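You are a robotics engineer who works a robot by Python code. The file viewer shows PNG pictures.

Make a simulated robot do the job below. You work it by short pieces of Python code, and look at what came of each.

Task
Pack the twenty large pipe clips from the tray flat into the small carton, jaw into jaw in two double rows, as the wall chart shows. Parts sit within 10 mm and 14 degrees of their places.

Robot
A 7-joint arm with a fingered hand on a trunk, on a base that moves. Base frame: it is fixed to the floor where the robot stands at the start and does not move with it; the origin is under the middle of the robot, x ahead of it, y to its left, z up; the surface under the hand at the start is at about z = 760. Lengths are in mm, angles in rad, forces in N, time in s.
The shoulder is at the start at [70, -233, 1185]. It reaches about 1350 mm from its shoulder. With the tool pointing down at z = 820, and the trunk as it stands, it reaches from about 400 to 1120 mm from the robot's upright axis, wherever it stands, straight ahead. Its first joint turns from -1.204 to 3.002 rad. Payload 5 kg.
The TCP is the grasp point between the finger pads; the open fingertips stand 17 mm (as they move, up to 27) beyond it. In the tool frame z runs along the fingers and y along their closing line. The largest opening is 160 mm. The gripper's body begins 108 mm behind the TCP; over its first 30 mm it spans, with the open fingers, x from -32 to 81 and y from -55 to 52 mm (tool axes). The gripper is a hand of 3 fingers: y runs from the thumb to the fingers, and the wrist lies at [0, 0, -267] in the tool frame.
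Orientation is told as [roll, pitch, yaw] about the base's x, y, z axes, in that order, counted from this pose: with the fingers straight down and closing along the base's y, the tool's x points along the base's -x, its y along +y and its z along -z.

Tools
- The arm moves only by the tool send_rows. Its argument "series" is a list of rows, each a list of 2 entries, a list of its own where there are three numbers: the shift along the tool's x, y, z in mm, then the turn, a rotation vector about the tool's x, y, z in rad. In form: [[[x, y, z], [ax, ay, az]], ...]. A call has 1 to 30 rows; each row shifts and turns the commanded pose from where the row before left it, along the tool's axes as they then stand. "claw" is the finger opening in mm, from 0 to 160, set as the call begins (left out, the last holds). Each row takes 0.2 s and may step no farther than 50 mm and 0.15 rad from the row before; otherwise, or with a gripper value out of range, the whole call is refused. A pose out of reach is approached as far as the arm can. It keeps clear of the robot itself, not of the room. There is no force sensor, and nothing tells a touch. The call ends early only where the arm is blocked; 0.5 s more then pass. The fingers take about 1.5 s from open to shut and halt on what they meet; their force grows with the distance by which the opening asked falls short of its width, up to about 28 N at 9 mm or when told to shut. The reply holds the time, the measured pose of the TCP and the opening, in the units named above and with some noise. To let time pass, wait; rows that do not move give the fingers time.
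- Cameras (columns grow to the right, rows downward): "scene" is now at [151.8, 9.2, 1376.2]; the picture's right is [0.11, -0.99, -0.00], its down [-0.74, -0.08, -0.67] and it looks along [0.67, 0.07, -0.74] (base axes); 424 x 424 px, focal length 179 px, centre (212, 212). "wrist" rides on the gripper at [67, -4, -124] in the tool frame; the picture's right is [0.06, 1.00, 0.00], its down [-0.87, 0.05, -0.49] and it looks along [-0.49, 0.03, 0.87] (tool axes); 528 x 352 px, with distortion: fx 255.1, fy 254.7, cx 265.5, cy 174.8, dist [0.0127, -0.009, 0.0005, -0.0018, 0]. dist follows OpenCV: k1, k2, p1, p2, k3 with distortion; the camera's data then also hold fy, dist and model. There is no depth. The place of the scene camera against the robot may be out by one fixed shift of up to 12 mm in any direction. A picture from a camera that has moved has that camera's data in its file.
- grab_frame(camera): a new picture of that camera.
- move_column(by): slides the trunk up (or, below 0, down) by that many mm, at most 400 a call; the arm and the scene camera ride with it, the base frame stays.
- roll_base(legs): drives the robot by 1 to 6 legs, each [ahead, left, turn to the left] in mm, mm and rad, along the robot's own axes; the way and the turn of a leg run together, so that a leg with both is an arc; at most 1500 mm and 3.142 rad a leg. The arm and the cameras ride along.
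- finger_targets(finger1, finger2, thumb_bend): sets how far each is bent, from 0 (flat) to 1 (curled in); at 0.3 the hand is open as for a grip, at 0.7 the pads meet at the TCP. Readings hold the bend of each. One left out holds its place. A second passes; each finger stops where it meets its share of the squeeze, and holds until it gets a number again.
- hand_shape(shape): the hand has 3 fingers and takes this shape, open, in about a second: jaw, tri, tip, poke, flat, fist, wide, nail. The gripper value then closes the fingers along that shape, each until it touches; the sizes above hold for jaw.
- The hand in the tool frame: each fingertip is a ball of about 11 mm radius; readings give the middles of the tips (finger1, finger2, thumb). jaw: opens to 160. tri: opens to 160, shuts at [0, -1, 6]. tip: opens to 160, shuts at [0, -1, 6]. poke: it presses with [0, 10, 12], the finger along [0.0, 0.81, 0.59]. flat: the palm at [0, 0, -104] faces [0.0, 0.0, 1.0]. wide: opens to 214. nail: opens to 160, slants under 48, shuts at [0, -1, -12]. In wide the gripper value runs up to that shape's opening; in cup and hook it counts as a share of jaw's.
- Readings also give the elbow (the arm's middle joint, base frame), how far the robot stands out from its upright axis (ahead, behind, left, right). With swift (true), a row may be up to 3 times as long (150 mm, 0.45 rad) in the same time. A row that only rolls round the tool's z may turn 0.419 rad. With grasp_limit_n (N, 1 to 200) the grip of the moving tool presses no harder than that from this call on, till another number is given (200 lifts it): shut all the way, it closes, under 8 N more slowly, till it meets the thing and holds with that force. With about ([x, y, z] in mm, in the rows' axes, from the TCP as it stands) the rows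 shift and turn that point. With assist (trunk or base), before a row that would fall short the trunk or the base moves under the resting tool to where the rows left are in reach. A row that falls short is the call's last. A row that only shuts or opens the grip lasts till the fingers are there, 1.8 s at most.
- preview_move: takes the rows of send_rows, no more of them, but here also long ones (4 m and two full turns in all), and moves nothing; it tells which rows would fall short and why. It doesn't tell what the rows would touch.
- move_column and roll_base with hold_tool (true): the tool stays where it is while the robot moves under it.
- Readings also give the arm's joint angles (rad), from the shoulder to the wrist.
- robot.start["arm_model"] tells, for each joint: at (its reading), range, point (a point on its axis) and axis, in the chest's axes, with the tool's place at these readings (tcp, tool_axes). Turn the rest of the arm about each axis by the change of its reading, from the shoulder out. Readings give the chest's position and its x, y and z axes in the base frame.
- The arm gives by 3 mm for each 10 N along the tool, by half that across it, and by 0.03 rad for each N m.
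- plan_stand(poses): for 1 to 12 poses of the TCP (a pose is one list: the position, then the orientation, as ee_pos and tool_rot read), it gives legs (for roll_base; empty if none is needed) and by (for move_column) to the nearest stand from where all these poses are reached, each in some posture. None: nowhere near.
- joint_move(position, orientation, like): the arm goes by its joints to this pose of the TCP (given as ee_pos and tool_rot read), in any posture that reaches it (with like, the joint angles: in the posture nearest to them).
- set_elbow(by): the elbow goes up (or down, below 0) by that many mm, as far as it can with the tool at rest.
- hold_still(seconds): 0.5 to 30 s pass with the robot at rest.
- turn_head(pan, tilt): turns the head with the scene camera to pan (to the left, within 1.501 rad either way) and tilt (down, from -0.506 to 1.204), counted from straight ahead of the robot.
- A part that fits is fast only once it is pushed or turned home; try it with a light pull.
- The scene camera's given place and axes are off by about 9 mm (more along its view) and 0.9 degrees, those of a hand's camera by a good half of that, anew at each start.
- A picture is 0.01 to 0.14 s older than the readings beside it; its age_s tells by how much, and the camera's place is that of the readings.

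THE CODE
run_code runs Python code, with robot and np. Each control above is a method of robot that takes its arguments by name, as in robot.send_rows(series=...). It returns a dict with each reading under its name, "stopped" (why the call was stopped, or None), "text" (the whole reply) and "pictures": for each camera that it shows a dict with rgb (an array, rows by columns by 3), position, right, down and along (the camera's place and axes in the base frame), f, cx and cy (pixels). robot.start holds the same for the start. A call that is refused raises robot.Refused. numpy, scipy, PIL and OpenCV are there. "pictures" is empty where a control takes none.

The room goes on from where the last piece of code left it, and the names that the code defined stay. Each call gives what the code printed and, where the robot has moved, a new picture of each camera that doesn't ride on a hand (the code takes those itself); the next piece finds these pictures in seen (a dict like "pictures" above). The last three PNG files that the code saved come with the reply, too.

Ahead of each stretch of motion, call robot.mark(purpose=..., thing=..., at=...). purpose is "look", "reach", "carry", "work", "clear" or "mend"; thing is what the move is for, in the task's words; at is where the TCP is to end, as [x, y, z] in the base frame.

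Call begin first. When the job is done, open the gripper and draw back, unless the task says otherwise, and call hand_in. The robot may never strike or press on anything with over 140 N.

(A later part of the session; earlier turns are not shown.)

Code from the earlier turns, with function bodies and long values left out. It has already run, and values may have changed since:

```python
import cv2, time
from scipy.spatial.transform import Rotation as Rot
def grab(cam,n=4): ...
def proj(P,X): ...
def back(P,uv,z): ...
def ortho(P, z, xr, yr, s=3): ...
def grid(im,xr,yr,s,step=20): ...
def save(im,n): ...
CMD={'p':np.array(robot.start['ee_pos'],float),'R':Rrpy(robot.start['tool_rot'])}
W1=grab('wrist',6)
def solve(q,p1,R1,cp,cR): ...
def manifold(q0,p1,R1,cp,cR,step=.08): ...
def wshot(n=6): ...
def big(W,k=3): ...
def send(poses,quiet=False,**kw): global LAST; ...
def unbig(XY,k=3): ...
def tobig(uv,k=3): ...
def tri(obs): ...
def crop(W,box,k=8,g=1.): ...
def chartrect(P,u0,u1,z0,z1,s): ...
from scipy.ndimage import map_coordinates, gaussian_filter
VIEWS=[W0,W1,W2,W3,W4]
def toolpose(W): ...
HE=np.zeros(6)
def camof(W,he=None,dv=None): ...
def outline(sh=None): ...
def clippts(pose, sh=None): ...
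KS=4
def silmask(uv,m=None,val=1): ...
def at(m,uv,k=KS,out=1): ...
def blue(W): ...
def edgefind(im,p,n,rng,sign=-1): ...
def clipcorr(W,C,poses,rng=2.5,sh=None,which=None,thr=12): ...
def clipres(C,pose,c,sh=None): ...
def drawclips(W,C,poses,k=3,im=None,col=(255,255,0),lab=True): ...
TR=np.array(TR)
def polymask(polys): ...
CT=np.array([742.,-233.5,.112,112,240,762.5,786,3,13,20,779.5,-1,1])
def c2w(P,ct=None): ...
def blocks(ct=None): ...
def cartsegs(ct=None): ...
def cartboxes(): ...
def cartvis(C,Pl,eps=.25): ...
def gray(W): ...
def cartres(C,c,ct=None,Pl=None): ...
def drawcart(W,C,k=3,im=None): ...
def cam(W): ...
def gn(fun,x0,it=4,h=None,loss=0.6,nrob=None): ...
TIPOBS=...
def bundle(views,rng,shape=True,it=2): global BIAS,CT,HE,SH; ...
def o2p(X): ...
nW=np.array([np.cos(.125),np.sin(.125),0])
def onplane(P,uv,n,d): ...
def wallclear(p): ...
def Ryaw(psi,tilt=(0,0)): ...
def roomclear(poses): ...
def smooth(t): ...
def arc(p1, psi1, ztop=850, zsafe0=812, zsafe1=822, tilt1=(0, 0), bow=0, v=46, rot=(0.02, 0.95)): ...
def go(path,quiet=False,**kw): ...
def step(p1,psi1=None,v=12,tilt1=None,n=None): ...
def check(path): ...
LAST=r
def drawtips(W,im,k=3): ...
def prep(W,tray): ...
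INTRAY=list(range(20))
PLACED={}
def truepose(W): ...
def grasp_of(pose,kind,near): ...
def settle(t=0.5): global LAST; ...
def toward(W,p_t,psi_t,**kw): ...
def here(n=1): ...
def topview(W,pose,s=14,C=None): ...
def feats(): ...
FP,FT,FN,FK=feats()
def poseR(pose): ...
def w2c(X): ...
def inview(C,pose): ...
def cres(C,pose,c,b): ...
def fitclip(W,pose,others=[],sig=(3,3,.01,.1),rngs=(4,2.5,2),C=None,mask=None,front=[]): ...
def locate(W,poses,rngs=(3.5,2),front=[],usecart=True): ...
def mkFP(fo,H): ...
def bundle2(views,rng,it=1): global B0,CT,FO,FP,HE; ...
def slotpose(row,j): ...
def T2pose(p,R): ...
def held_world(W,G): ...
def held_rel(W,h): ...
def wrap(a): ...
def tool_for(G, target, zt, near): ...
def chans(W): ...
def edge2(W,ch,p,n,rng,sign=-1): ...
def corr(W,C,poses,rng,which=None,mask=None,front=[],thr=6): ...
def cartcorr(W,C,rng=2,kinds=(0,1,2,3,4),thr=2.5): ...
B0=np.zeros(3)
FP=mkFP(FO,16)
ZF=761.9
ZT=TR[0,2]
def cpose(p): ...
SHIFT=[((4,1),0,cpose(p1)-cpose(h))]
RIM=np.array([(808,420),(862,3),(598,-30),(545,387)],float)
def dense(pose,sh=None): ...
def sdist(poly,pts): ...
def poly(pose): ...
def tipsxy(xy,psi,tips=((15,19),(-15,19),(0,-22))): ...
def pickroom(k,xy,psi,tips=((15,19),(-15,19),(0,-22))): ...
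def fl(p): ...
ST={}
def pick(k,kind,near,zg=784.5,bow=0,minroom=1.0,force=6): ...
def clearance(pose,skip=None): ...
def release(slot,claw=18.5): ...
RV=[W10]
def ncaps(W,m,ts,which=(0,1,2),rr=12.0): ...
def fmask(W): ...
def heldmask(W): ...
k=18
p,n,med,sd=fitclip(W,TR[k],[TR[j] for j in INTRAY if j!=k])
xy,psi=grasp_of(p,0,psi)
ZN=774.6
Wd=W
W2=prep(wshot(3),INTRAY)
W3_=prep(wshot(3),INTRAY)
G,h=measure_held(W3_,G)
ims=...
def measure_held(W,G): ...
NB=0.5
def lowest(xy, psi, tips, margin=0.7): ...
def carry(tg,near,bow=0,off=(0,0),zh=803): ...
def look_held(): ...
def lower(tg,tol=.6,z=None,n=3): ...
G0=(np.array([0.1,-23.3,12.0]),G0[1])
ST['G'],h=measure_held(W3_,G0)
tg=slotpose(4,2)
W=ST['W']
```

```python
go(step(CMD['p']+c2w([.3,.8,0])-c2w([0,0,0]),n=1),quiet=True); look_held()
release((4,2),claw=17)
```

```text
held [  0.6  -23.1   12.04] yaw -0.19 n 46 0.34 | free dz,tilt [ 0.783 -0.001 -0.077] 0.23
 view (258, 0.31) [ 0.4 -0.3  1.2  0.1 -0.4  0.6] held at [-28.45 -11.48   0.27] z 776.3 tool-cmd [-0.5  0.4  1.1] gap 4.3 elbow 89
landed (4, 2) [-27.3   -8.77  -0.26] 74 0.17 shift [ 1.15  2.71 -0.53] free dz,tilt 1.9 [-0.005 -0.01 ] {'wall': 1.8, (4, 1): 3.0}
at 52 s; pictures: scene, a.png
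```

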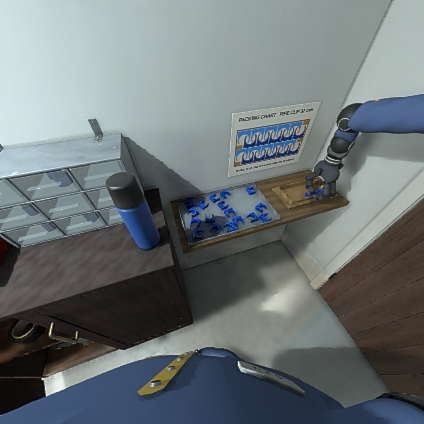

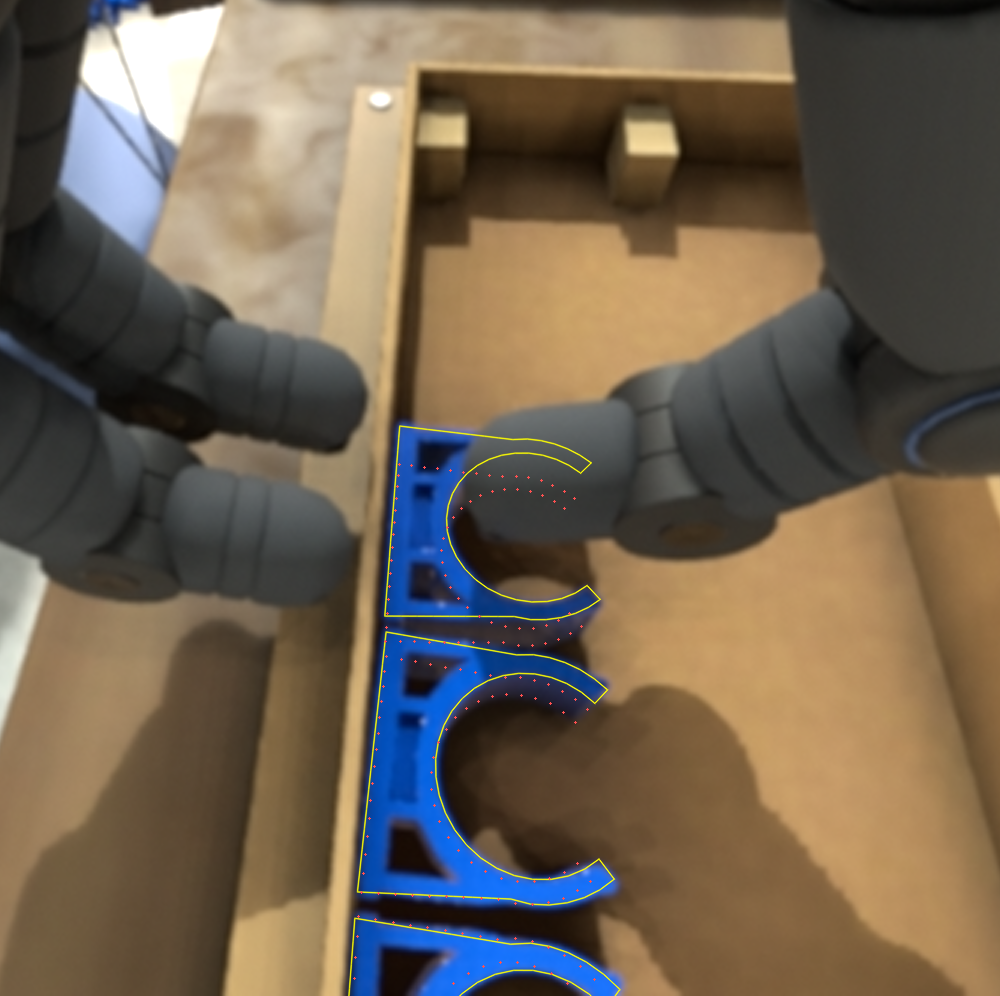

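```python
def prep(W,tray): W['dv']=np.zeros(6); W['tray']=list(tray); W['placed']=list(PLACED); W['fm']=fmask(W); return W
for W in VIEWS: W['placed']=[]
RV[0]['placed']=[(4,1)]; RV[1]['placed']=[(4,1),(4,0)]; RV[2]['placed']=[(4,1),(4,0)]; RV[3]['placed']=[(4,1),(4,0),(4,2)]
ST['W']['placed']=[(4,1),(4,0)]; ST['W']['front']=[ST['h']]; Wd['placed']=[]; ST['Wh']['placed']=[]
from scipy.sparse import lil_matrix
def bundle3(views,rng,glob=True,slots=None,prior=0.05,verbose=True):
    # block-wise Jacobian: global part (mount, heights, carton), clips, views
    global HE,CT,ZF,ZT
    slots=list(PLACED) if slots is None else slots; names=(list(range(20)) if glob else [])+slots; col={n:21+3*i for i,n in enumerate(names)}; o=21+3*len(names); N=o+6*len(views)
    Js=[];rs=[]; sc=np.r_[1,1,.01,np.ones(10)]; Pl0=cartsegs()[0]
    for i,W in enumerate(views):
        nm=W['tray']+[s for s in W['placed'] if s in PLACED]; ps=[TR[k] if not isinstance(k,tuple) else PLACED[k] for k in nm]
        C=cam(W); cc=corr(W,C,ps,rng,front=W.get('front',[])); kc=cartcorr(W,C,rng)
        X=[FP[c[1]]@poseR(ps[c[0]]).T+ps[c[0]][:3] for c in cc]; Q=[c[2] for c in cc]; Nn=[c[3] for c in cc]; B=[B0[np.minimum(FK[c[1]],2)] for c in cc]
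        if kc: X.append(c2w(Pl0[kc[0]])); Q.append(kc[1]); Nn.append(kc[2]); B.append(np.zeros(len(kc[0])))
        if not X: continue
        X,Q,Nn,B=np.vstack(X),np.vstack(Q),np.vstack(Nn),np.concatenate(B); f=lambda C,X:np.sum((proj(C,X)-Q)*Nn,1)+B; r=f(C,X); J=np.zeros((len(r),N)); e=1e-3
        D=np.array([(f(C,X+np.eye(3)[j]*e)-r)/e for j in range(3)]).T
        for j in range(6):
            J[:,o+6*i+j]=(f(camof(W,HE,W['dv']+np.eye(6)[j]*e),X)-r)/e
            if glob: J[:,j]=(f(camof(W,HE+np.eye(6)[j]*e,W['dv']),X)-r)/e
        a=0
        for c in cc:
            s=slice(a,a+len(c[1])); a+=len(c[1]); n=nm[c[0]]; d=X[s]-ps[c[0]][:3]
            if n in col: J[s,col[n]]=D[s,0]; J[s,col[n]+1]=D[s,1]; J[s,col[n]+2]=(D[s,1]*d[:,0]-D[s,0]*d[:,1])*.05
            if glob: J[s,20 if isinstance(n,tuple) else 19]=D[s,2]
        if kc and glob:
            for j in range(13): ct=CT+np.eye(13)[j]*sc*e; J[a:,6+j]=np.sum(D[a:]*(c2w(cartsegs(ct)[0][kc[0]],ct)-X[a:]),1)/e
        Js.append(J); rs.append(r)
    n=sum(map(len,rs))
    if glob:
        for W,tips,uv in TIPOBS:
            p,Rt=toolpose(W); g=lambda he:(proj(camof(W,he),tips@Rt.T+p)-uv).ravel(); J=np.zeros((6,N)); J[:,:6]=np.array([(g(HE+np.eye(6)[j]*1e-3)-g(HE))/1e-3 for j in range(6)]).T; Js.append(J); rs.append(g(HE))
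    w=np.r_[1/np.array([4,4,4,9,9,9.]),np.full(o-6,prior),np.tile(1/np.array([.9,.9,.9,1.2,1.2,1.2]),len(views))]
    Js.append(np.diag(w)); rs.append(w*np.r_[HE*glob,np.zeros(o-6),np.concatenate([W['dv'] for W in views])]); J=np.vstack(Js); r=np.concatenate(rs); dx=np.zeros(N)
    for k in range(6):
        rr=r+J@dx; w=np.ones(len(r)); w[:n]=1/(1+(rr[:n]/.6)**2); dx=-np.linalg.solve((J.T*w)@J,(J.T*w)@r)
    if glob: HE=HE+dx[:6]; CT=CT+dx[6:19]*sc; ZT+=dx[19]; ZF+=dx[20]; TR[:,2]=ZT
    for nme,c in col.items():
        p=PLACED[nme] if isinstance(nme,tuple) else TR[nme]; p[[0,1,3]]+=dx[c:c+3]*[1,1,.05]
    for p in PLACED.values(): p[2]=ZF
    for i,W in enumerate(views): W['dv']=W['dv']+dx[o+6*i:o+6*i+6]
    if verbose: print('n',n,'med',np.median(abs((r+J@dx)[:n])).round(3),'HE',HE.round(2),'ZT',round(ZT,2),'ZF',round(ZF,2))
VIEWS+=RV+[ST['W'],Wd,ST['Wh']]
for rng in (2.5,2,2): bundle3(VIEWS,rng)
print(CT.round(2),CT[2])
for s,p in PLACED.items(): print(s,cpose(p).round(2),clearance(p,s))
G,h=measure_held(ST['W'],ST['G0']); print(cpose(h))
print(np.round([W['dv'] for W in VIEWS],1))
```

```text
n 11298 med 0.18 HE [-3.59  1.46 -1.24 -5.66  1.52 -6.66] ZT 763.62 ZF 763.11
n 11329 med 0.179 HE [-3.57  1.45 -1.26 -5.7   1.46 -6.69] ZT 763.61 ZF 763.13
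n 11324 med 0.179 HE [-3.57  1.45 -1.26 -5.71  1.46 -6.71] ZT 763.61 ZF 763.13
[ 744.96 -227.17    0.13  111.41  240.03  761.31  787.17    2.8    12.75   20.03  778.69    0.44    0.31] 0.1279720552189417
(4, 1) [-27.83 -54.27  -2.12] {'wall': 0.6, (4, 0): 3.2, (4, 2): 2.8}
(4, 0) [-28.69 -97.83   0.04] {'wall': 0.5, 'block': 3.5, (4, 1): 3.2}
(4, 2) [-27.33  -9.21  -0.1 ] {'wall': 1.8, (4, 1): 2.8}
held [  0.62 -23.13  12.03] yaw -0.15 n 46 0.35 | free dz,tilt [ 0.904 -0.001 -0.078] 0.23
[-28.43908704 -11.49152611   0.23819619]
[[-0.2 -1.3 -0.1  0.6  0.1  0.5]
 [ 0.3  0.3 -0.3 -0.8 -0.   0.4]
 [ 1.2  1.  -0.1  0.8 -0.2 -0. ]
 [ 0.5  0.8 -0.5 -0.4 -0.  -1.7]
 [ 0.4  1.4 -0.5  0.2  0.3 -0.6]
 [ 0.1 -0.9 -0.6  0.6 -0.4 -0.5]
 [-1.4 -0.9  1.  -0.4  0.1 -0.3]
 [-1.2 -0.2 -0.4 -0.1 -0.3 -0.3]
 [ 0.  -0.2  0.4 -0.1 -0.5  0.5]
 [ 0.4  0.6 -1.4 -0.3  0.1  0.4]
 [-0.4 -0.8 -0.5 -0.3 -0.1 -0.7]
 [ 0.3  0.1  0.3  0.2 -0.3  0.3]
 [ 0.1 -0.2  1.2  0.3 -0.3  0.3]
 [ 0.1 -0.7 -0.1 -0.4  0.9  1.2]
 [-0.2  1.1  1.7  1.  -0.3  0.5]]
at 52 s; pictures: none, as the robot has not moved
```

```python
from scipy.optimize import minimize
def slotpose(row,j):
    a={1:27.9,2:27.6,3:-27.6,4:-27.9}[row]; b=-97.9+43.5*j
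    if row in(1,3): b=-b
    return np.r_[c2w([a,b,ZF]),CT[2]+(np.pi if row in(1,3) else 0)]
def mkpose(row,a,b,d=0): return np.r_[c2w([a,b,ZF]),CT[2]+(np.pi if row in(1,3) else 0)+np.radians(d)]
def pickroom(k,xy,psi,yf=19.3,yt=-21.3):
    C=[(x,yf+s,r) for x in(15,-15) for s,r in((0,9),(7,6))]+[(0,yt,9),(0,yt-7,6)]; C=np.array(C); T=tipsxy(xy,psi,C[:,:2])
    d=[((sdist(poly(TR[j]),T)-C[:,2]).min(),j) for j in INTRAY if j!=k]+[(((-sdist(RIM,T))-5-C[:,2]).min()+100,'rim')]
    m=min(d,key=lambda a:a[0]); return round(float(m[0]),1),m[1],round(float((sdist(poly(TR[k]),T)-C[:,2]).min()),1),round(float(d[-1][0]-100),1)
def pick(k,kind,near,zg=774.8,bow=0,minroom=1.5,force=5,tilt=(0,0),rot=(.02,.95)):
    xy,psi=grasp_of(TR[k],kind,np.radians(near)); room=pickroom(k,xy,psi); print('clip',k,'psi',round(np.degrees(psi)),'room',room)
    path=arc(np.r_[xy,zg+17],psi,ztop=825,zsafe0=803,zsafe1=800,bow=bow,tilt1=tilt,rot=rot)
    assert room[0]>minroom and check(path)
    robot.mark(purpose='reach',thing='pipe clip in the tray',at=fl(np.r_[xy,zg])); go(path,quiet=True)
    W=prep(wshot(3),INTRAY); oth=[TR[j] for j in INTRAY if j!=k]
    q=locate(W,[TR[j] for j in INTRAY]+list(PLACED.values())); p,n,med,sd=fitclip(W,TR[k],oth); print(' hover',q,W['dv'].round(1),'clip moved',(p-TR[k]).round(2),n,med,'elbow',int(wallclear(LAST['elbow'])-90),LAST['fingertips'])
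    ST['Wh']=W; assert n>30 and med<.5; TR[k]=p
    xy,psi=grasp_of(p,kind,psi); go(toward(W,np.r_[xy,zg],psi,n=2),quiet=True)
    W=prep(wshot(3),INTRAY); q=locate(W,[TR[j] for j in INTRAY]+list(PLACED.values())); off=truepose(W)[0]-np.r_[xy,zg]; p,n,med,sd=fitclip(W,TR[k],oth); print(' down',q,off.round(2),(p-TR[k]).round(2)); ST['Wd']=W
    assert abs(off[2])<1.6 and np.linalg.norm(off[:2])<2.5
    return grip(k,kind,W,p,force)
def grip(k,kind,W,p,force=5):
    G0=held_rel(W,p); r=go(here(),quiet=True,claw=0,grasp_limit_n=force); print(' gap',r['finger_gap'],r['fingertips'],'before',G0[0].round(2))
    W2=prep(wshot(3),INTRAY); W2['dv']=W['dv']+np.r_[np.array(W['r']['ee_pos'])-r['ee_pos'],0,0,0]; G0=(G0[0]+[0,-.8,0.2],G0[1]); G,h=measure_held(W2,G0)
    ST.update(G=G,G0=(np.r_[G[0][:2],G0[0][2]],G[1]),k=k,kind=kind,Wg=W2); INTRAY.remove(k)
    assert 2<r['finger_gap']<9 or kind not in(0,)
def lower(tg,z=None,n=3):
    pt,psi=tool_for(ST['G'],tg,0,CMD['psi']); pt[2]=lowest(pt[:2],psi,LAST['fingertips']) if z is None else z
    go(toward(ST['W'],pt,psi,n=n),quiet=True); look_held()
    print(' target',cpose(tg).round(2),'tool z',truepose(ST['W'])[0][2].round(1),'of',pt[2].round(1),clearance(ST['h']))
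def showheld(): W=ST['W']; save(drawclips(W,cam(W),[ST['h']]+list(PLACED.values()),lab=False,im=np.clip(big(W)*1.25,0,255).astype(np.uint8))[60:,400:1400],'a.png')
def release(slot,claw=18):
    h=ST['h']; robot.mark(purpose='clear',thing='pipe clip in the small carton',at=fl(CMD['p']+[0,0,18])); go(here(),quiet=True,claw=claw)
    W=prep(wshot(4),INTRAY); W['dv']=ST['W']['dv']+np.r_[np.array(ST['W']['r']['ee_pos'])-W['r']['ee_pos'],0,0,0]; p0=np.r_[h[:2],ZF,h[3]]
    q=locate(W,list(PLACED.values()),front=[p0]); oth=list(PLACED.values())
    p1,n,med,sd=fitclip(W,p0,oth,rngs=(5,3.5,2.5,2)); p2,_,med2,_=fitclip(W,np.r_[p1,0,0],oth,sig=(2,2,2,.08,.08,.08))
    sh=cpose(p1)-cpose(h); SHIFT.append((slot,ST['kind'],sh)); PLACED[slot]=p1; W['placed']=list(PLACED); ST['Wr']=W; RV.append(W)
    print('landed',slot,cpose(p1).round(2),n,med,'shift',sh.round(2),'tool moved',(truepose(W)[0]-truepose(ST['W'])[0]).round(1),'free dz,tilt',(p2[2]-ZF).round(1),p2[4:].round(3),clearance(p1,slot))
    for s in PLACED:
        if s!=slot and np.linalg.norm(PLACED[s][:2]-p1[:2])<60:
            q,n,med,sd=fitclip(W,PLACED[s],[v for t,v in PLACED.items() if t!=s]); print('   nb',s,(cpose(q)-cpose(PLACED[s])).round(1),n,med)
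    save(drawclips(W,cam(W),list(PLACED.values()),lab=False,im=np.clip(big(W)*1.25,0,255).astype(np.uint8))[60:,400:1400],'a.png')
for k in INTRAY: print(k,[pickroom(k,*grasp_of(TR[k],kd,0)) for kd in(0,-1,1)])
pick(11,0,213,bow=25)
```

```text
0 [(13.6, 6, 5.6, -4.6), (-4.1, 6, 3.2, 7.8), (29.7, 6, 3.2, -2.8)]
1 [(0.9, 7, 5.6, 19.6), (2.5, 2, 3.2, 14.0), (-3.0, 7, 3.2, 16.5)]
2 [(-9.6, 3, 5.6, 0.7), (-1.9, 3, 3.2, -19.7), (-9.2, 3, 3.2, 12.5)]
3 [(-1.2, 8, 5.6, 25.2), (-3.7, 8, 3.2, 24.3), (2.5, 8, 3.2, 25.2)]
4 [(-12.3, 5, 5.6, 23.2), (-10.6, 5, 3.2, 1.8), (7.0, 5, 3.2, 30.0)]
5 [(-11.3, 4, 5.6, -6.1), (-12.4, 4, 3.2, 12.2), (6.2, 4, 3.2, -25.1)]
6 [(-7.1, 11, 5.6, 33.9), (-3.2, 7, 3.2, 30.3), (-5.8, 11, 3.2, 17.7)]
7 [(-8.8, 1, 5.6, 51.6), (1.5, 6, 3.2, 57.6), (-8.0, 1, 3.2, 53.0)]
8 [(-10.9, 12, 5.6, 82.0), (-6.1, 12, 3.2, 80.9), (-10.1, 12, 3.2, 82.2)]
10 [(26.4, 5, 5.6, 35.1), (23.8, 5, 3.2, 15.1), (15.1, 4, 3.2, 31.4)]
11 [(1.9, 14, 5.6, 35.9), (2.7, 14, 3.2, 33.9), (-8.8, 15, 3.2, 37.1)]
12 [(16.0, 8, 5.6, 83.1), (-1.7, 16, 3.2, 60.5), (-6.3, 8, 3.2, 84.8)]
14 [(-0.4, 15, 5.6, 51.8), (-1.2, 15, 3.2, 30.6), (2.7, 11, 3.2, 48.2)]
15 [(-5.1, 14, 5.6, 9.3), (-1.2, 14, 3.2, 29.2), (18.2, 14, 3.2, -9.3)]
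16 [(1.6, 14, 5.6, 24.1), (6.5, 14, 3.2, 1.3), (0.6, 12, 3.2, 25.1)]
17 [(10.6, 16, 5.6, -19.4), (32.3, 16, 3.2, -17.5), (-1.9, 16, 3.2, -5.8)]
19 [(65.4, 17, 5.6, 16.2), (66.3, 17, 3.2, 3.7), (56.9, 10, 3.2, 15.7)]
clip 11 psi 212 room (1.9, 14, 5.6, 35.9)
rows 16 every row is in reach clear front/side/cab [ 31. 102.  36.]
 hover (827, 0.25) [ 0.9 -0.9 -0.7  0.3 -0.1  0.7] clip moved [-0.02 -0.2   0.   -0.  ] 77 0.29 elbow 387 [[14.8, 19.0, -12.0], [-16.0, 18.8, -11.9], [-0.4, -19.6, -13.2]]
 down (664, 0.26) [-0.54  0.11  1.41] [ 0.02  0.15  0.   -0.  ]
 gap 7.2 [[14.6, 13.2, -12.9], [-15.5, 12.1, -12.7], [0.1, -14.9, -13.8]] before [  0.57 -22.33  12.61]
held [  0.11 -22.95  12.79] yaw 1.66 n 58 0.31 | free dz,tilt [-0.957  0.034  0.009] 0.22
at 57 s; pictures: scene
```

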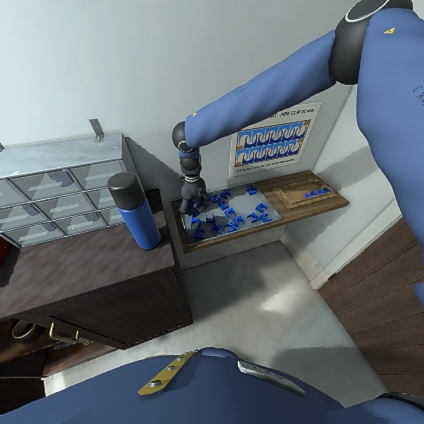

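```python
def liftcheck(tg,dz=16):
    robot.mark(purpose='carry',thing='pipe clip to the small carton',at=fl(np.r_[tg[:2]-22.6*np.array([np.cos(tg[3]),np.sin(tg[3])]),788]))
    go(step(CMD['p']+[0,0,dz],n=2),quiet=True); W=prep(wshot(3),INTRAY); G,h=measure_held(W,ST['G0']); ST['Wl']=W
    return np.linalg.norm(G[0]-ST['G'][0]),G
tg=mkpose(4,-27.9,34.0); print(clearance(tg))
d,G=liftcheck(tg); print(d)
ims=[drawtips(w,drawclips(w,cam(w),[held_world(w,q)],lab=False,im=np.clip(big(w)*1.3,0,255).astype(np.uint8)))[330:760,500:1100] for w,q in((ST['Wg'],ST['G']),(ST['Wl'],G))]
save(cv2.resize(np.hstack(ims),None,fx=1.3,fy=1.3),'b.png')
assert d<1
carry(tg,97,off=(.8,0),bow=15); lower(tg); showheld()
```

```text
{'wall': 1.3, (4, 2): 1.8}
held [  0.77 -22.77  12.73] yaw 0.46 n 59 0.25 | free dz,tilt [ 1.183 -0.013  0.011] 0.28
0.6908841864712201
rows 16 every row is in reach clear front/side/cab [ 33. 142.  44.]
held [  1.03 -23.13  12.8 ] yaw 0.59 n 58 0.23 | free dz,tilt [ 0.281 -0.012  0.002] 0.21
 view (252, 0.24) [-0.  -0.2  0.5  0.2 -0.   0.7] held at [-26.66  34.85   1.3 ] z 791.0 tool-cmd [0.1 1.7 0.9] gap 4.9 elbow 99
held [  1.06 -23.21  12.84] yaw 0.83 n 57 0.21 | free dz,tilt [-0.261  0.001  0.001] 0.26
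 view (241, 0.26) [-0.9 -0.2  0.7  0.3  0.1  0.3] held at [-27.48  33.88  -0.16] z 776.1 tool-cmd [0.4 1.6 1.4] gap 4.9 elbow 96
 target [-27.9  34.    0. ] tool z 789.0 of 788.4 {'wall': 1.6, (4, 2): 1.7}
at 63 s; pictures: scene, b.png, a.png
```

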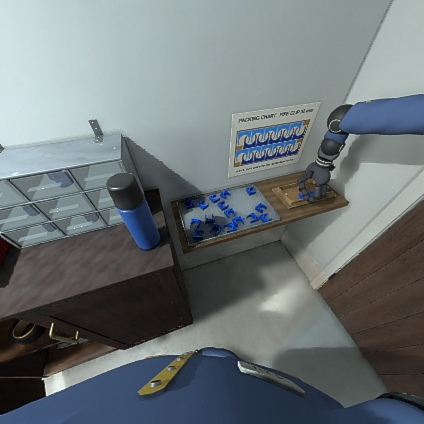

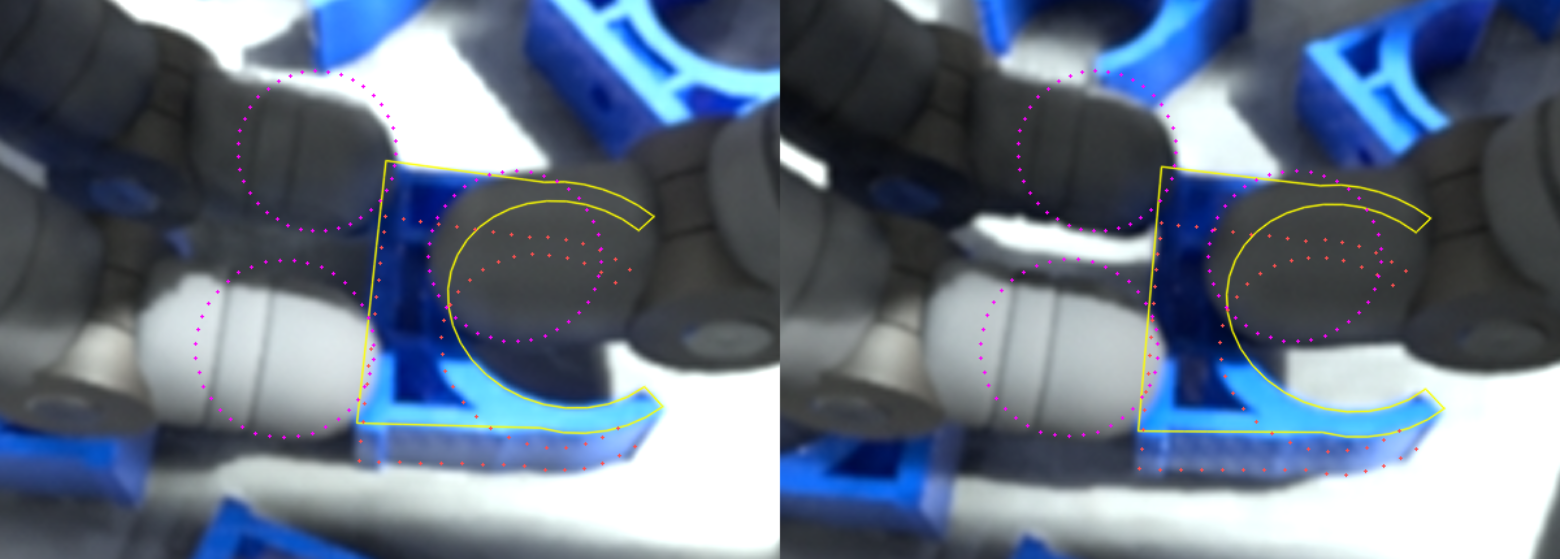

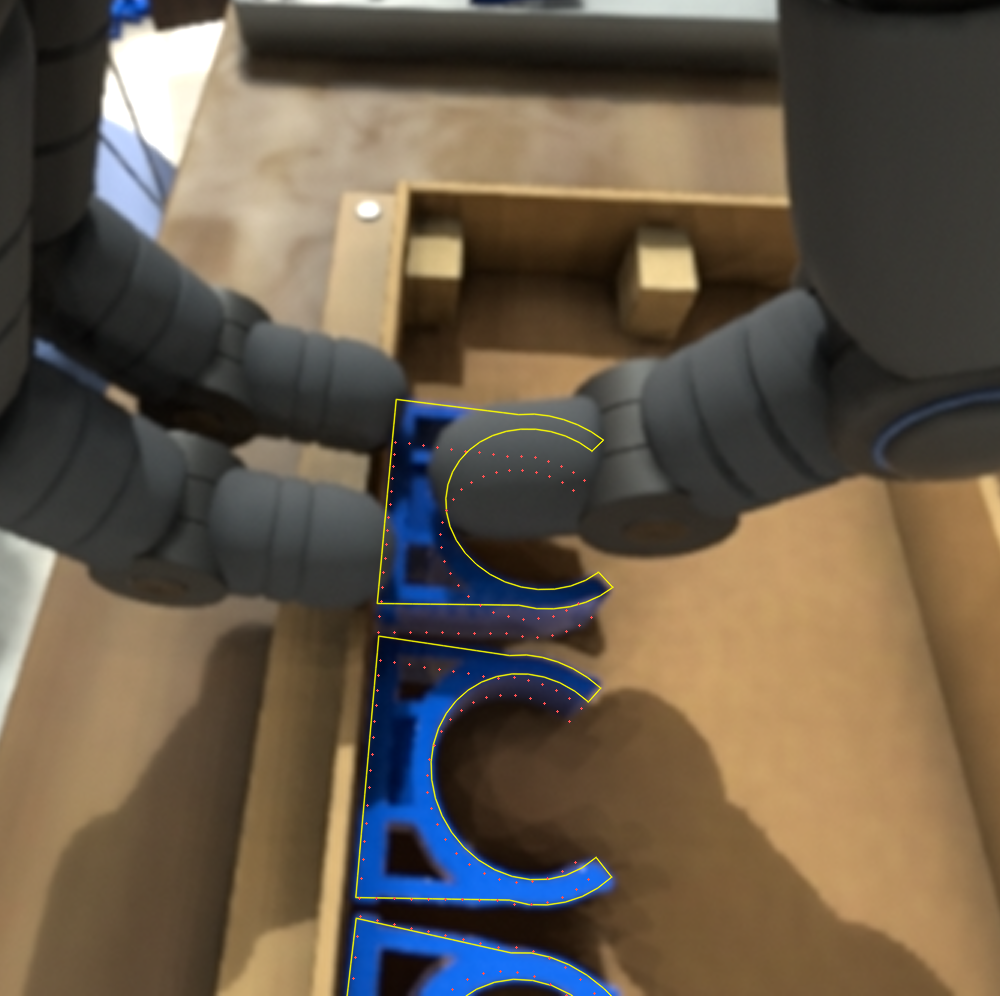

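```python
release((4,3))
```

```text
landed (4, 3) [-27.88  35.98  -0.61] 79 0.17 shift [-0.41  2.1  -0.44] tool moved [-0.1 -0.1  0.1] free dz,tilt 1.5 [-0.007 -0.017] {'wall': 1.1, (4, 2): 4.1}
   nb (4, 2) [-0.1 -0.   0.1] 104 0.16
at 64 s; pictures: scene, a.png
```

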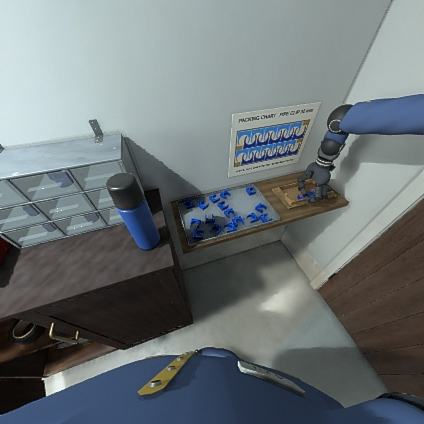

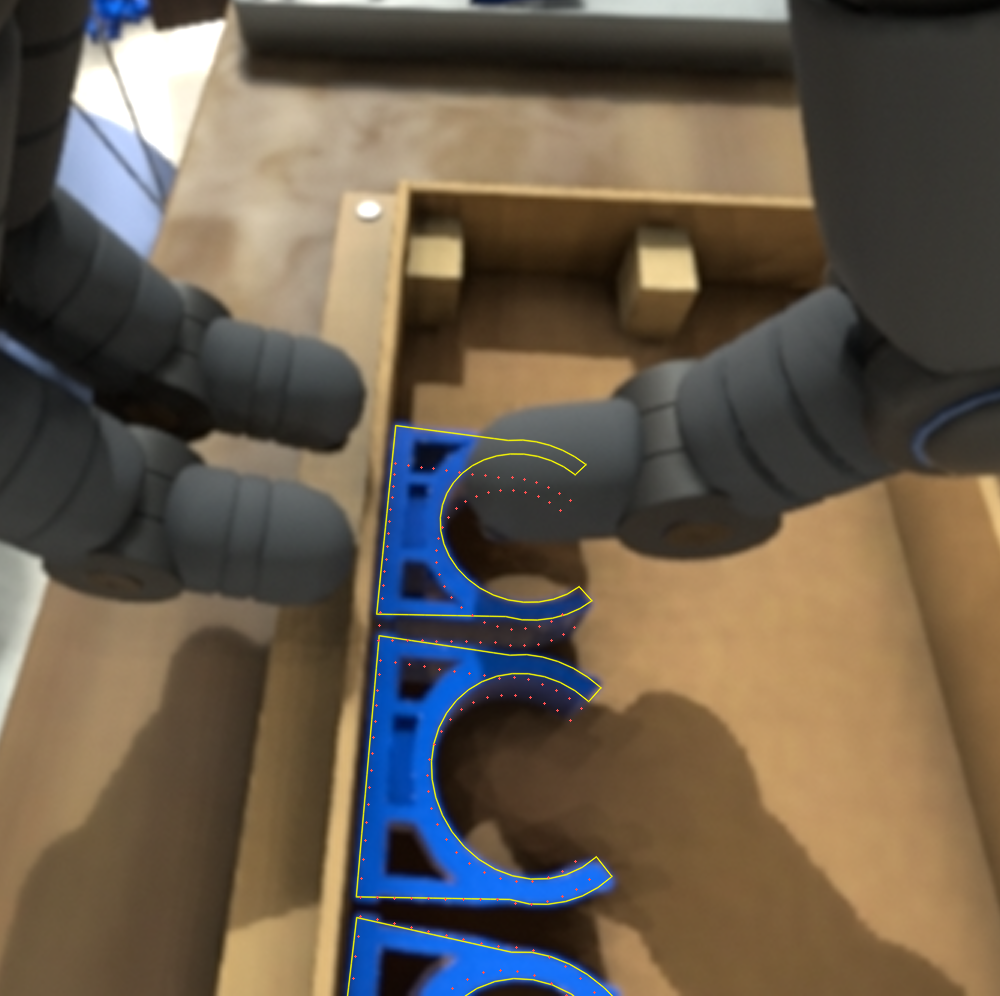

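```python
from scipy.ndimage import distance_transform_edt
RS=10; o=outline(); m=np.zeros((900,900),np.uint8); cv2.fillPoly(m,[np.round((o+45)*RS*16).astype(np.int32)],1,shift=4)
SDF=(distance_transform_edt(1-m)-distance_transform_edt(m)+np.where(m,.5,-.5))/RS
OD=np.vstack([o+(np.roll(o,-1,0)-o)*t for t in (0,.5)])
def loc(q,P): c,s=np.cos(q[2]),np.sin(q[2]); return (P-q[:2])@np.array([[c,-s],[s,c]])
def glb(q,P): c,s=np.cos(q[2]),np.sin(q[2]); return P@np.array([[c,s],[-s,c]])+q[:2]
def sdf(q,P): L=(loc(q,P)+45)*RS; return map_coordinates(SDF,[L[:,1],L[:,0]],order=1,cval=20)
def q3(p): return np.r_[w2c(p[:3])[:2],p[3]-CT[2]]
def gaps(q,others):
    P=glb(q,OD); g=[(CT[3]/2-abs(P[:,0])).min()-.5,(CT[4]/2-abs(P[:,1])).min()-.2]
    g+=[np.hypot(np.maximum(np.maximum(b[0]-P[:,0],P[:,0]-b[1]),0),np.maximum(np.maximum(b[2]-P[:,1],P[:,1]-b[3]),0)).min() for b in blocks()]
    for r in others:
        if np.hypot(*(r[:2]-q[:2]))<75: g.append(min(sdf(r,P).min(),sdf(q,glb(r,OD)).min()))
    return np.array(g)
ALL=[(r,j) for r in(4,1,3,2) for j in range(5)]
def layout(todo,fixed=None):
    fixed={s:q3(p) for s,p in PLACED.items()} if fixed is None else fixed; x0=np.array([q3(slotpose(*s)) for s in todo]); sc=np.array([1,1,.05]); Q=x0.copy()
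    for it in range(5):
        for i in range(len(todo)):
            oth=list(fixed.values())+[Q[j] for j in range(len(todo)) if j!=i]
            f=lambda x:np.exp(-gaps(x0[i]+x*sc,oth)/.7).sum()+.003*x@x+.05*x[2]**2
            Q[i]=x0[i]+minimize(f,(Q[i]-x0[i])/sc,method='BFGS',options=dict(eps=.03,maxiter=12)).x*sc
    return {s:(Q[i],gaps(Q[i],list(fixed.values())+[Q[j] for j in range(len(todo)) if j!=i]).min()) for i,s in enumerate(todo)}
def showlay(L):
    for s,(q,g) in L.items(): print(s,q[:2].round(1),round(np.degrees(wrap(2*q[2])/2),1),'min gap',round(g,1))
fx={s:q3(p) for s,p in PLACED.items()}; todo=[(4,4)]+[(3,j) for j in range(5)]
showlay(layout(todo,fx)); fx[(4,3)]=np.array([-28.3,33.6,0]); print(); showlay(layout(todo,fx))
```

```text
(4, 4) [-27.1  78.4] -0.1 min gap 0.7
(3, 0) [-27.7  97.2] 0.1 min gap 1.6
(3, 1) [-23.9  54.8] -1.3 min gap 1.8
(3, 2) [-23.7  11.8] -1.7 min gap 1.9
(3, 3) [-23.7 -32.4] -0.6 min gap 2.3
(3, 4) [-25.6 -76.4] -0.5 min gap 2.5

(4, 4) [-27.1  77.1] -0.0 min gap 1.5
(3, 0) [-27.6  96.6] 1.0 min gap 1.6
(3, 1) [-25.   54.6] -1.4 min gap 1.8
(3, 2) [-24.5  11. ] -0.8 min gap 2.0
(3, 3) [-23.6 -32.6] -0.7 min gap 2.2
(3, 4) [-25.5 -76.5] -0.5 min gap 2.4
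at 64 s; pictures: none, as the robot has not moved
```

```python
def cvec(a,b,z=0): return c2w([a,b,z])-c2w([0,0,0])
def lookplaced(slots=None,n=3):
    W=prep(wshot(n),INTRAY); slots=slots or []; q=locate(W,[p for s,p in PLACED.items() if s not in slots],front=[PLACED[s] for s in slots])
    for s in slots:
        p,n_,med,sd=fitclip(W,PLACED[s],[v for t,v in PLACED.items() if t!=s],rngs=(6,4,2.5,2)); PLACED[s]=p; print(s,cpose(p).round(2),n_,med,clearance(p,s))
    p,R=truepose(W); print(' view',q,'thumb',w2c(p+R@LAST['fingertips'][2]).round(1),'tool z',p[2].round(1),'tool-cmd',(p-CMD['p']).round(1)); ST['W']=W; return W
W=ST['Wr']; q=cpose(PLACED[(4,3)]); pt=c2w([q[0]-1-24,q[1]-.5,774.3])
robot.mark(purpose='mend',thing='pipe clip lying 2 mm left of its place',at=fl(pt+cvec(0,-6)))
p,R=truepose(W); d=pt-p
path=[(CMD['p']+[d[0],d[1],0],CMD['R'],CMD['psi'],CMD['tilt'])]*2+[(CMD['p']+[d[0],d[1],d[2]*k],CMD['R'],CMD['psi'],CMD['tilt']) for k in(.6,1)]+[(CMD['p']+d+cvec(0,-k),CMD['R'],CMD['psi'],CMD['tilt']) for k in(2.5,5)]
go(path,claw=24,quiet=True); W=lookplaced([(4,3)])
save(drawtips(W,drawclips(W,cam(W),list(PLACED.values()),lab=False,im=np.clip(big(W)*1.25,0,255).astype(np.uint8)))[60:,400:1400],'a.png')
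```

```text
(4, 3) [-27.56  34.99  -2.13] 79 0.17 {'wall': 0.8, (4, 2): 3.8}
 view (246, 0.27) thumb [-28.8  30.6 787. ] tool z 773.8 tool-cmd [0.4 1.2 1. ]
at 65 s; pictures: scene, a.png
```

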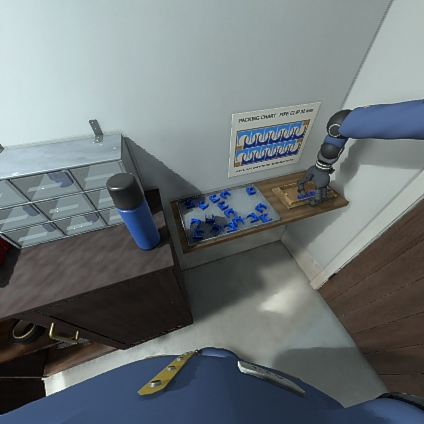

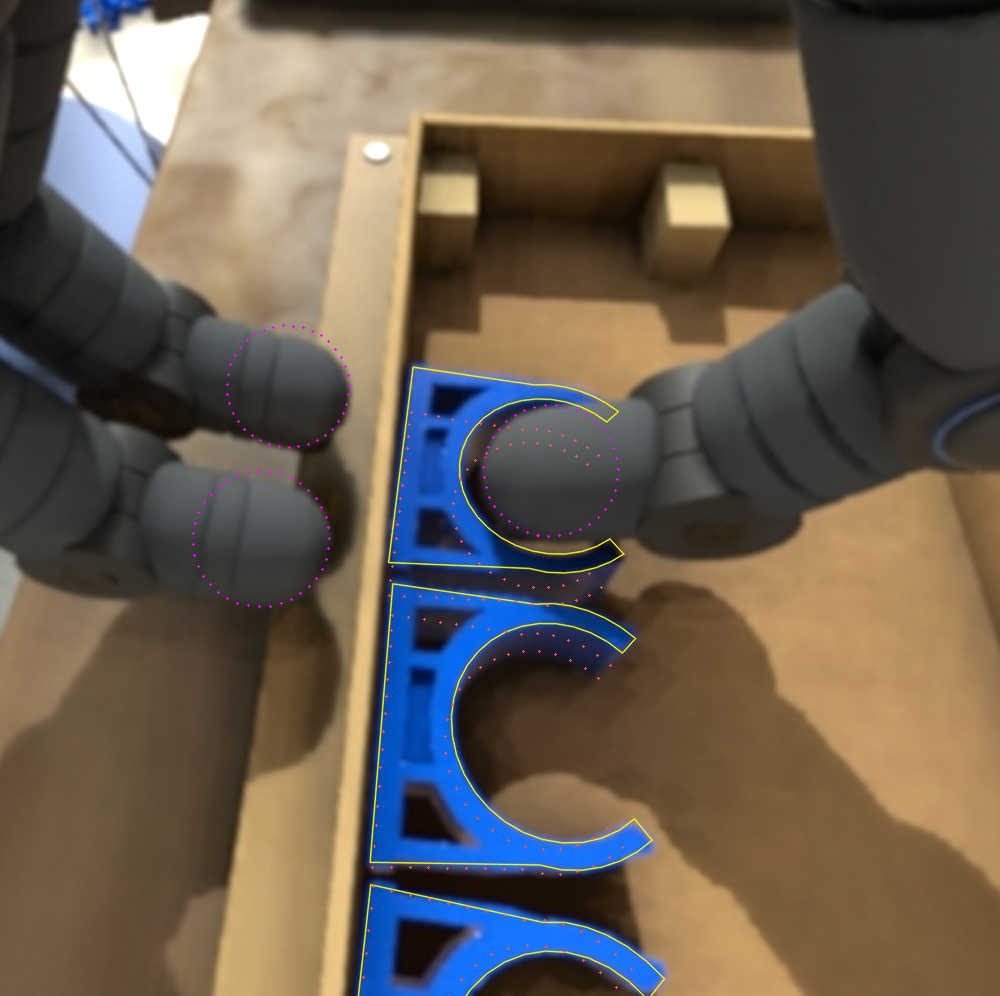

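```python
def rel(*ds): return [(CMD['p']+cvec(*d),CMD['R'],CMD['psi'],CMD['tilt']) for d in ds]
go(rel((-.5,-1.2),(-1,-2.2),(-3.5,-.5),(-6,1.5),(-7.3,2.2)),quiet=True); W=lookplaced([(4,3)])
```

```text
(4, 3) [-29.03  33.92  -0.07] 63 0.23 {'wall': 0.1, (4, 2): 1.8}
 view (232, 0.28) thumb [-35.4  33.  787.2] tool z 774.1 tool-cmd [1.1 1.5 1.3]
at 67 s; pictures: scene
```

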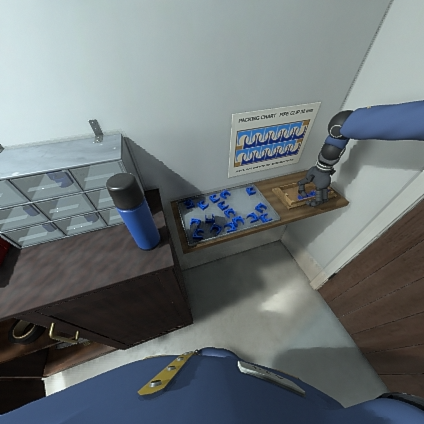

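```python
def fitheld(W,G,sig,rngs=(3,2)):
    # pose change in the tool's axes: x, y, z, turn about z, x, y
    C=cam(W); p,R=truepose(W); sig=np.array(sig); x=np.zeros(9); mask=heldmask(W)
    def mk(x):
        d=x[:6]*sig; return (G[0]+d[:3],Rot.from_rotvec([d[4],d[5],d[3]]).as_matrix()@G[1])
    for rng in rngs:
        cc=corr(W,C,[held_world(W,mk(x))],rng,mask=mask)
        if not cc: return G,0,9
        n=len(cc[0][1]); x,r,sd=gn(lambda x:np.r_[cres(C,held_world(W,mk(x)),cc[0],B0+x[6:]*.15),x*.6],x,2,nrob=n,loss=.6 if rng<3 else 1.)
    return mk(x),n,float(np.median(abs(r[:n])).round(2))
def measure_held(W,G):
    G1,n,med=fitheld(W,G,ST.get('sig',(.08,1.,1.5,.06,.01,.01)),(4,2.5,2)); G2,_,med2=fitheld(W,G1,(2,2,2,.08,.08,.08)); h=held_world(W,G1); h2=held_world(W,G2)
    print('held',G1[0].round(2),'yaw',np.degrees(np.arctan2(G1[1][0,0],-G1[1][1,0])).round(2),'n',n,med,'| free',G2[0].round(1),h2[4:].round(3),med2)
    return G1,h
def grip(k,kind,W,p,force=5):
    G0=held_rel(W,p); r=go(here(),quiet=True,claw=0,grasp_limit_n=force); print(' gap',r['finger_gap'],r['fingertips'],'before',G0[0].round(2))
    W2=prep(wshot(3),INTRAY); W2['dv']=W['dv']+np.r_[np.array(W['r']['ee_pos'])-r['ee_pos'],0,0,0]
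    G,n,med=fitheld(W2,(G0[0]+[0,-.6,.3],G0[1]),(1.5,1.5,.25,.06,.008,.008),(5,3,2)); print(' shut',G[0].round(2),n,med)
    if kind==0: G=(np.r_[np.clip(G[0][0],-.4,.3),G[0][1:]],G[1])
    ST.update(G=G,G0=G,k=k,kind=kind,Wg=W2); INTRAY.remove(k)
    assert 2<r['finger_gap']<9 or kind not in(0,)
def pick(k,kind,near,zg=774.2,bow=0,minroom=1.5,force=5,tilt=(0,0),rot=(.02,.95),claw=None,pre=[]):
    xy,psi=grasp_of(TR[k],kind,np.radians(near)); room=pickroom(k,xy,psi); print('clip',k,'psi',round(np.degrees(psi)),'room',room)
    keep=dict(CMD)
    if pre: CMD['p']=pre[-1][0]
    path=pre+arc(np.r_[xy,zg+17],psi,ztop=825,zsafe0=803,zsafe1=800,bow=bow,tilt1=tilt,rot=rot); CMD.update(keep)
    assert room[0]>minroom and check(path)
    robot.mark(purpose='reach',thing='pipe clip in the tray',at=fl(np.r_[xy,zg])); go(path,quiet=True,**({'claw':claw} if claw else {}))
    W=prep(wshot(3),INTRAY); oth=[TR[j] for j in INTRAY if j!=k]
    q=locate(W,[TR[j] for j in INTRAY]+list(PLACED.values())); p,n,med,sd=fitclip(W,TR[k],oth); print(' hover',q,W['dv'].round(1),'clip moved',(p-TR[k]).round(2),n,med,'elbow',int(wallclear(LAST['elbow'])-90),LAST['fingertips'])
    ST['Wh']=W; assert n>30 and med<.5; TR[k]=p
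    xy,psi=grasp_of(p,kind,psi); go(toward(W,np.r_[xy,zg],psi,n=2),quiet=True)
    W=prep(wshot(3),INTRAY); q=locate(W,[TR[j] for j in INTRAY]+list(PLACED.values())); off=truepose(W)[0]-np.r_[xy,zg]; p,n,med,sd=fitclip(W,TR[k],oth); print(' down',q,off.round(2),(p-TR[k]).round(2)); ST['Wd']=W
    assert abs(off[2])<1.8 and np.linalg.norm(off[:2])<2.5
    return grip(k,kind,W,p,force)
robot.mark(purpose='clear',thing='pipe clip in the small carton',at=fl(CMD['p']+cvec(4,0,20)))
go(rel((3,0,1),(4,0,9),(4,0,20)),quiet=True); lookplaced([(4,3)])
pick(6,0,246,bow=20,claw=18)
```

```text
(4, 3) [-29.07  33.79  -0.07] 75 0.2 {'wall': 0.1, (4, 2): 1.7}
 view (254, 0.31) thumb [-32.   33.3 807.3] tool z 794.1 tool-cmd [0.5 1.7 1.3]
clip 6 psi 246 room (12.5, 7, 5.6, 33.9)
rows 20 every row is in reach clear front/side/cab [ 94. 145.  46.]
 hover (712, 0.2) [ 2.4 -0.5  0.6 -0.4  0.1  1.3] clip moved [ 0.02 -0.02  0.   -0.  ] 83 0.16 elbow 383 [[14.3, 19.0, -11.9], [-14.8, 20.1, -11.9], [0.3, -20.9, -12.6]]
 down (611, 0.2) [-0.27  0.65  0.9 ] [0.04 0.01 0.   0.  ]
 gap 6.1 [[14.8, 12.0, -12.1], [-15.3, 12.3, -11.9], [0.3, -14.8, -13.6]] before [ -0.48 -22.07  11.47]
 shut [ -0.38 -23.16  11.66] 67 0.18
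at 74 s; pictures: scene
```

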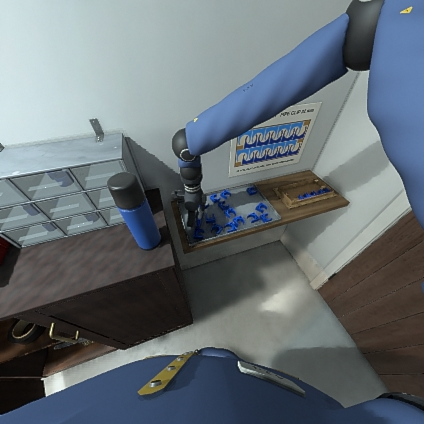

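```python
tg=mkpose(4,-28.2,76.6); print(clearance(tg))
carry(tg,97,off=(.5,-.7),bow=10); lower(tg); showheld()
```

```text
{'wall': 1.0, 'block': 2.7, (4, 3): 1.4}
rows 20 every row is in reach clear front/side/cab [ 96. 184.  46.]
held [ -0.38 -23.16  11.66] yaw -1.11 n 0 9 | free [ -0.4 -23.2  11.7] [-0.009 -0.002] 9
 view (188, 0.25) [ 0.6 -0.1 -0.4  0.1 -0.3 -0.2] held at [-26.73  76.25   0.13] z 791.4 tool-cmd [ 0.9  0.5 -0. ] gap 0.0 elbow 102
held [ -0.38 -23.16  11.66] yaw -1.11 n 0 9 | free [ -0.4 -23.2  11.7] [-0.007 -0.003] 9
 view (186, 0.27) [ 0.9  0.8  0.9  0.1 -0.2  0.1] held at [-28.13  77.37  -0.02] z 777.3 tool-cmd [0.8 1.3 0.5] gap 0.0 elbow 96
 target [-28.2  76.6   0. ] tool z 788.9 of 788.4 {'wall': 1.0, 'block': 1.9, (4, 3): 2.2}
at 80 s; pictures: scene, a.png
```

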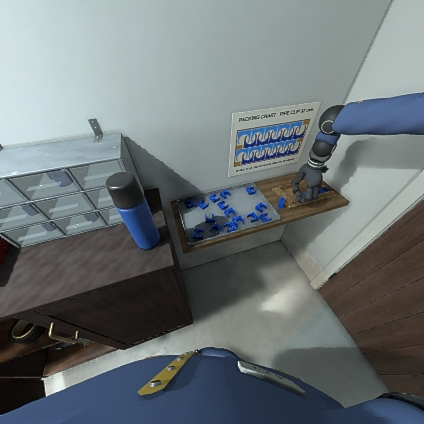

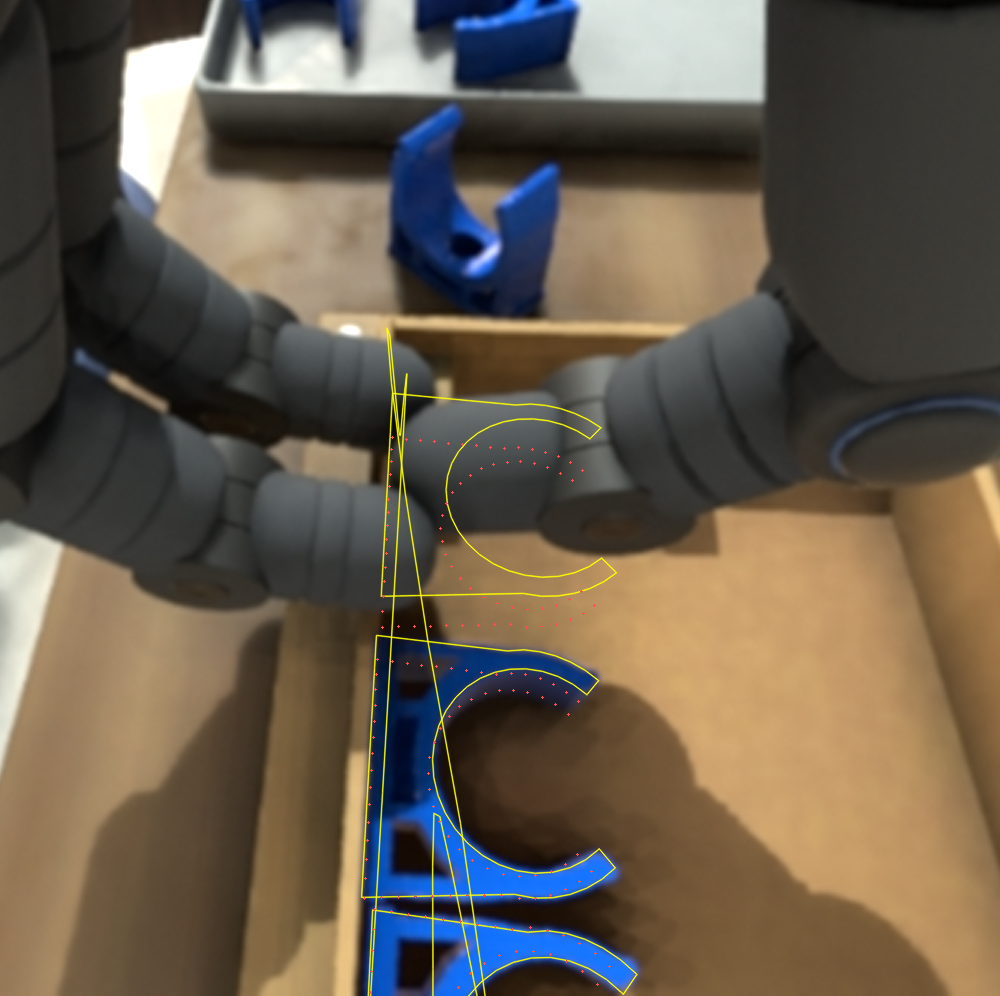

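```python
W=ST['W']; C=cam(W)
pts=back(C,unbig(np.array([(398,142),(455,106),(500,208),(554,167)])+[400,60]),798.5); print(pts.round(1))
c=pts.mean(0); tdir=(pts[1]-pts[0]+pts[3]-pts[2])[:2]; tdir/=np.linalg.norm(tdir); wdir=(pts[2]+pts[3]-pts[0]-pts[1])[:2]/2; print(c,tdir,wdir,np.linalg.norm(wdir))
yaw=np.arctan2(tdir[1],tdir[0]); UP=np.r_[c[:2]+tdir*8,760+26.55,yaw,0,-np.pi/2]
def silfit(W,pose,free=(0,1,3),sc=(1,1,.05)):
    C=cam(W); B=(blue(W)>25).astype(np.float32); B=gaussian_filter(B,1); u=proj(C,clippts(pose)); x0,y0=np.maximum(u.min(0).astype(int)-12,0); x1,y1=u.max(0).astype(int)+12
    def f(x):
        p=pose.copy(); p[list(free)]+=x*np.array(sc); m=silmask(proj(C,clippts(p)))[y0*KS:y1*KS,x0*KS:x1*KS].astype(np.float32); m=gaussian_filter(cv2.resize(m,None,fx=1/KS,fy=1/KS,interpolation=cv2.INTER_AREA),1)
        return (((m-B[y0:y1,x0:x1])*(1-W['fm'][y0:y1,x0:x1]))**2).sum()
    r=minimize(f,np.zeros(len(free)),method='Nelder-Mead',options=dict(initial_simplex=np.vstack([np.zeros(len(free)),np.eye(len(free))*2]),xatol=.05,maxfev=200)); p=pose.copy(); p[list(free)]+=r.x*np.array(sc); return p,r.fun
UP,e=silfit(W,UP); print(UP.round(2),e)
save(drawclips(W,C,[UP]+[TR[k] for k in INTRAY],lab=False)[:500,400:1400],'a.png')
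xr=(540,900);yr=(-160,200); s=2.8
im=grid(ortho(cam(W1),765,xr,yr,s),xr,yr,s,40); X=clippts(UP); cv2.polylines(im,[cv2.convexHull(np.round(o2p(X)).astype(np.int32))],True,(255,255,0),2); save(im,'b.png')
S=grab('scene',8); save(cv2.resize(S['rgb'][165:250,170:350]*1.3,None,fx=8,fy=8,interpolation=cv2.INTER_CUBIC),'c.png')
```

```text
[[668.  -71.3 798.5]
 [679.1 -56.3 798.5]
 [693.3 -88.7 798.5]
 [703.7 -73.7 798.5]]
[686.04834278 -72.50568039 798.5       ] [0.58392181 0.8118099 ] [ 24.93403748 -17.44128943] 30.428683869759006
[690.88 -63.33 786.55   0.94   0.    -1.57] 282.3164978027344
at 80 s; pictures: a.png, b.png, c.png
```

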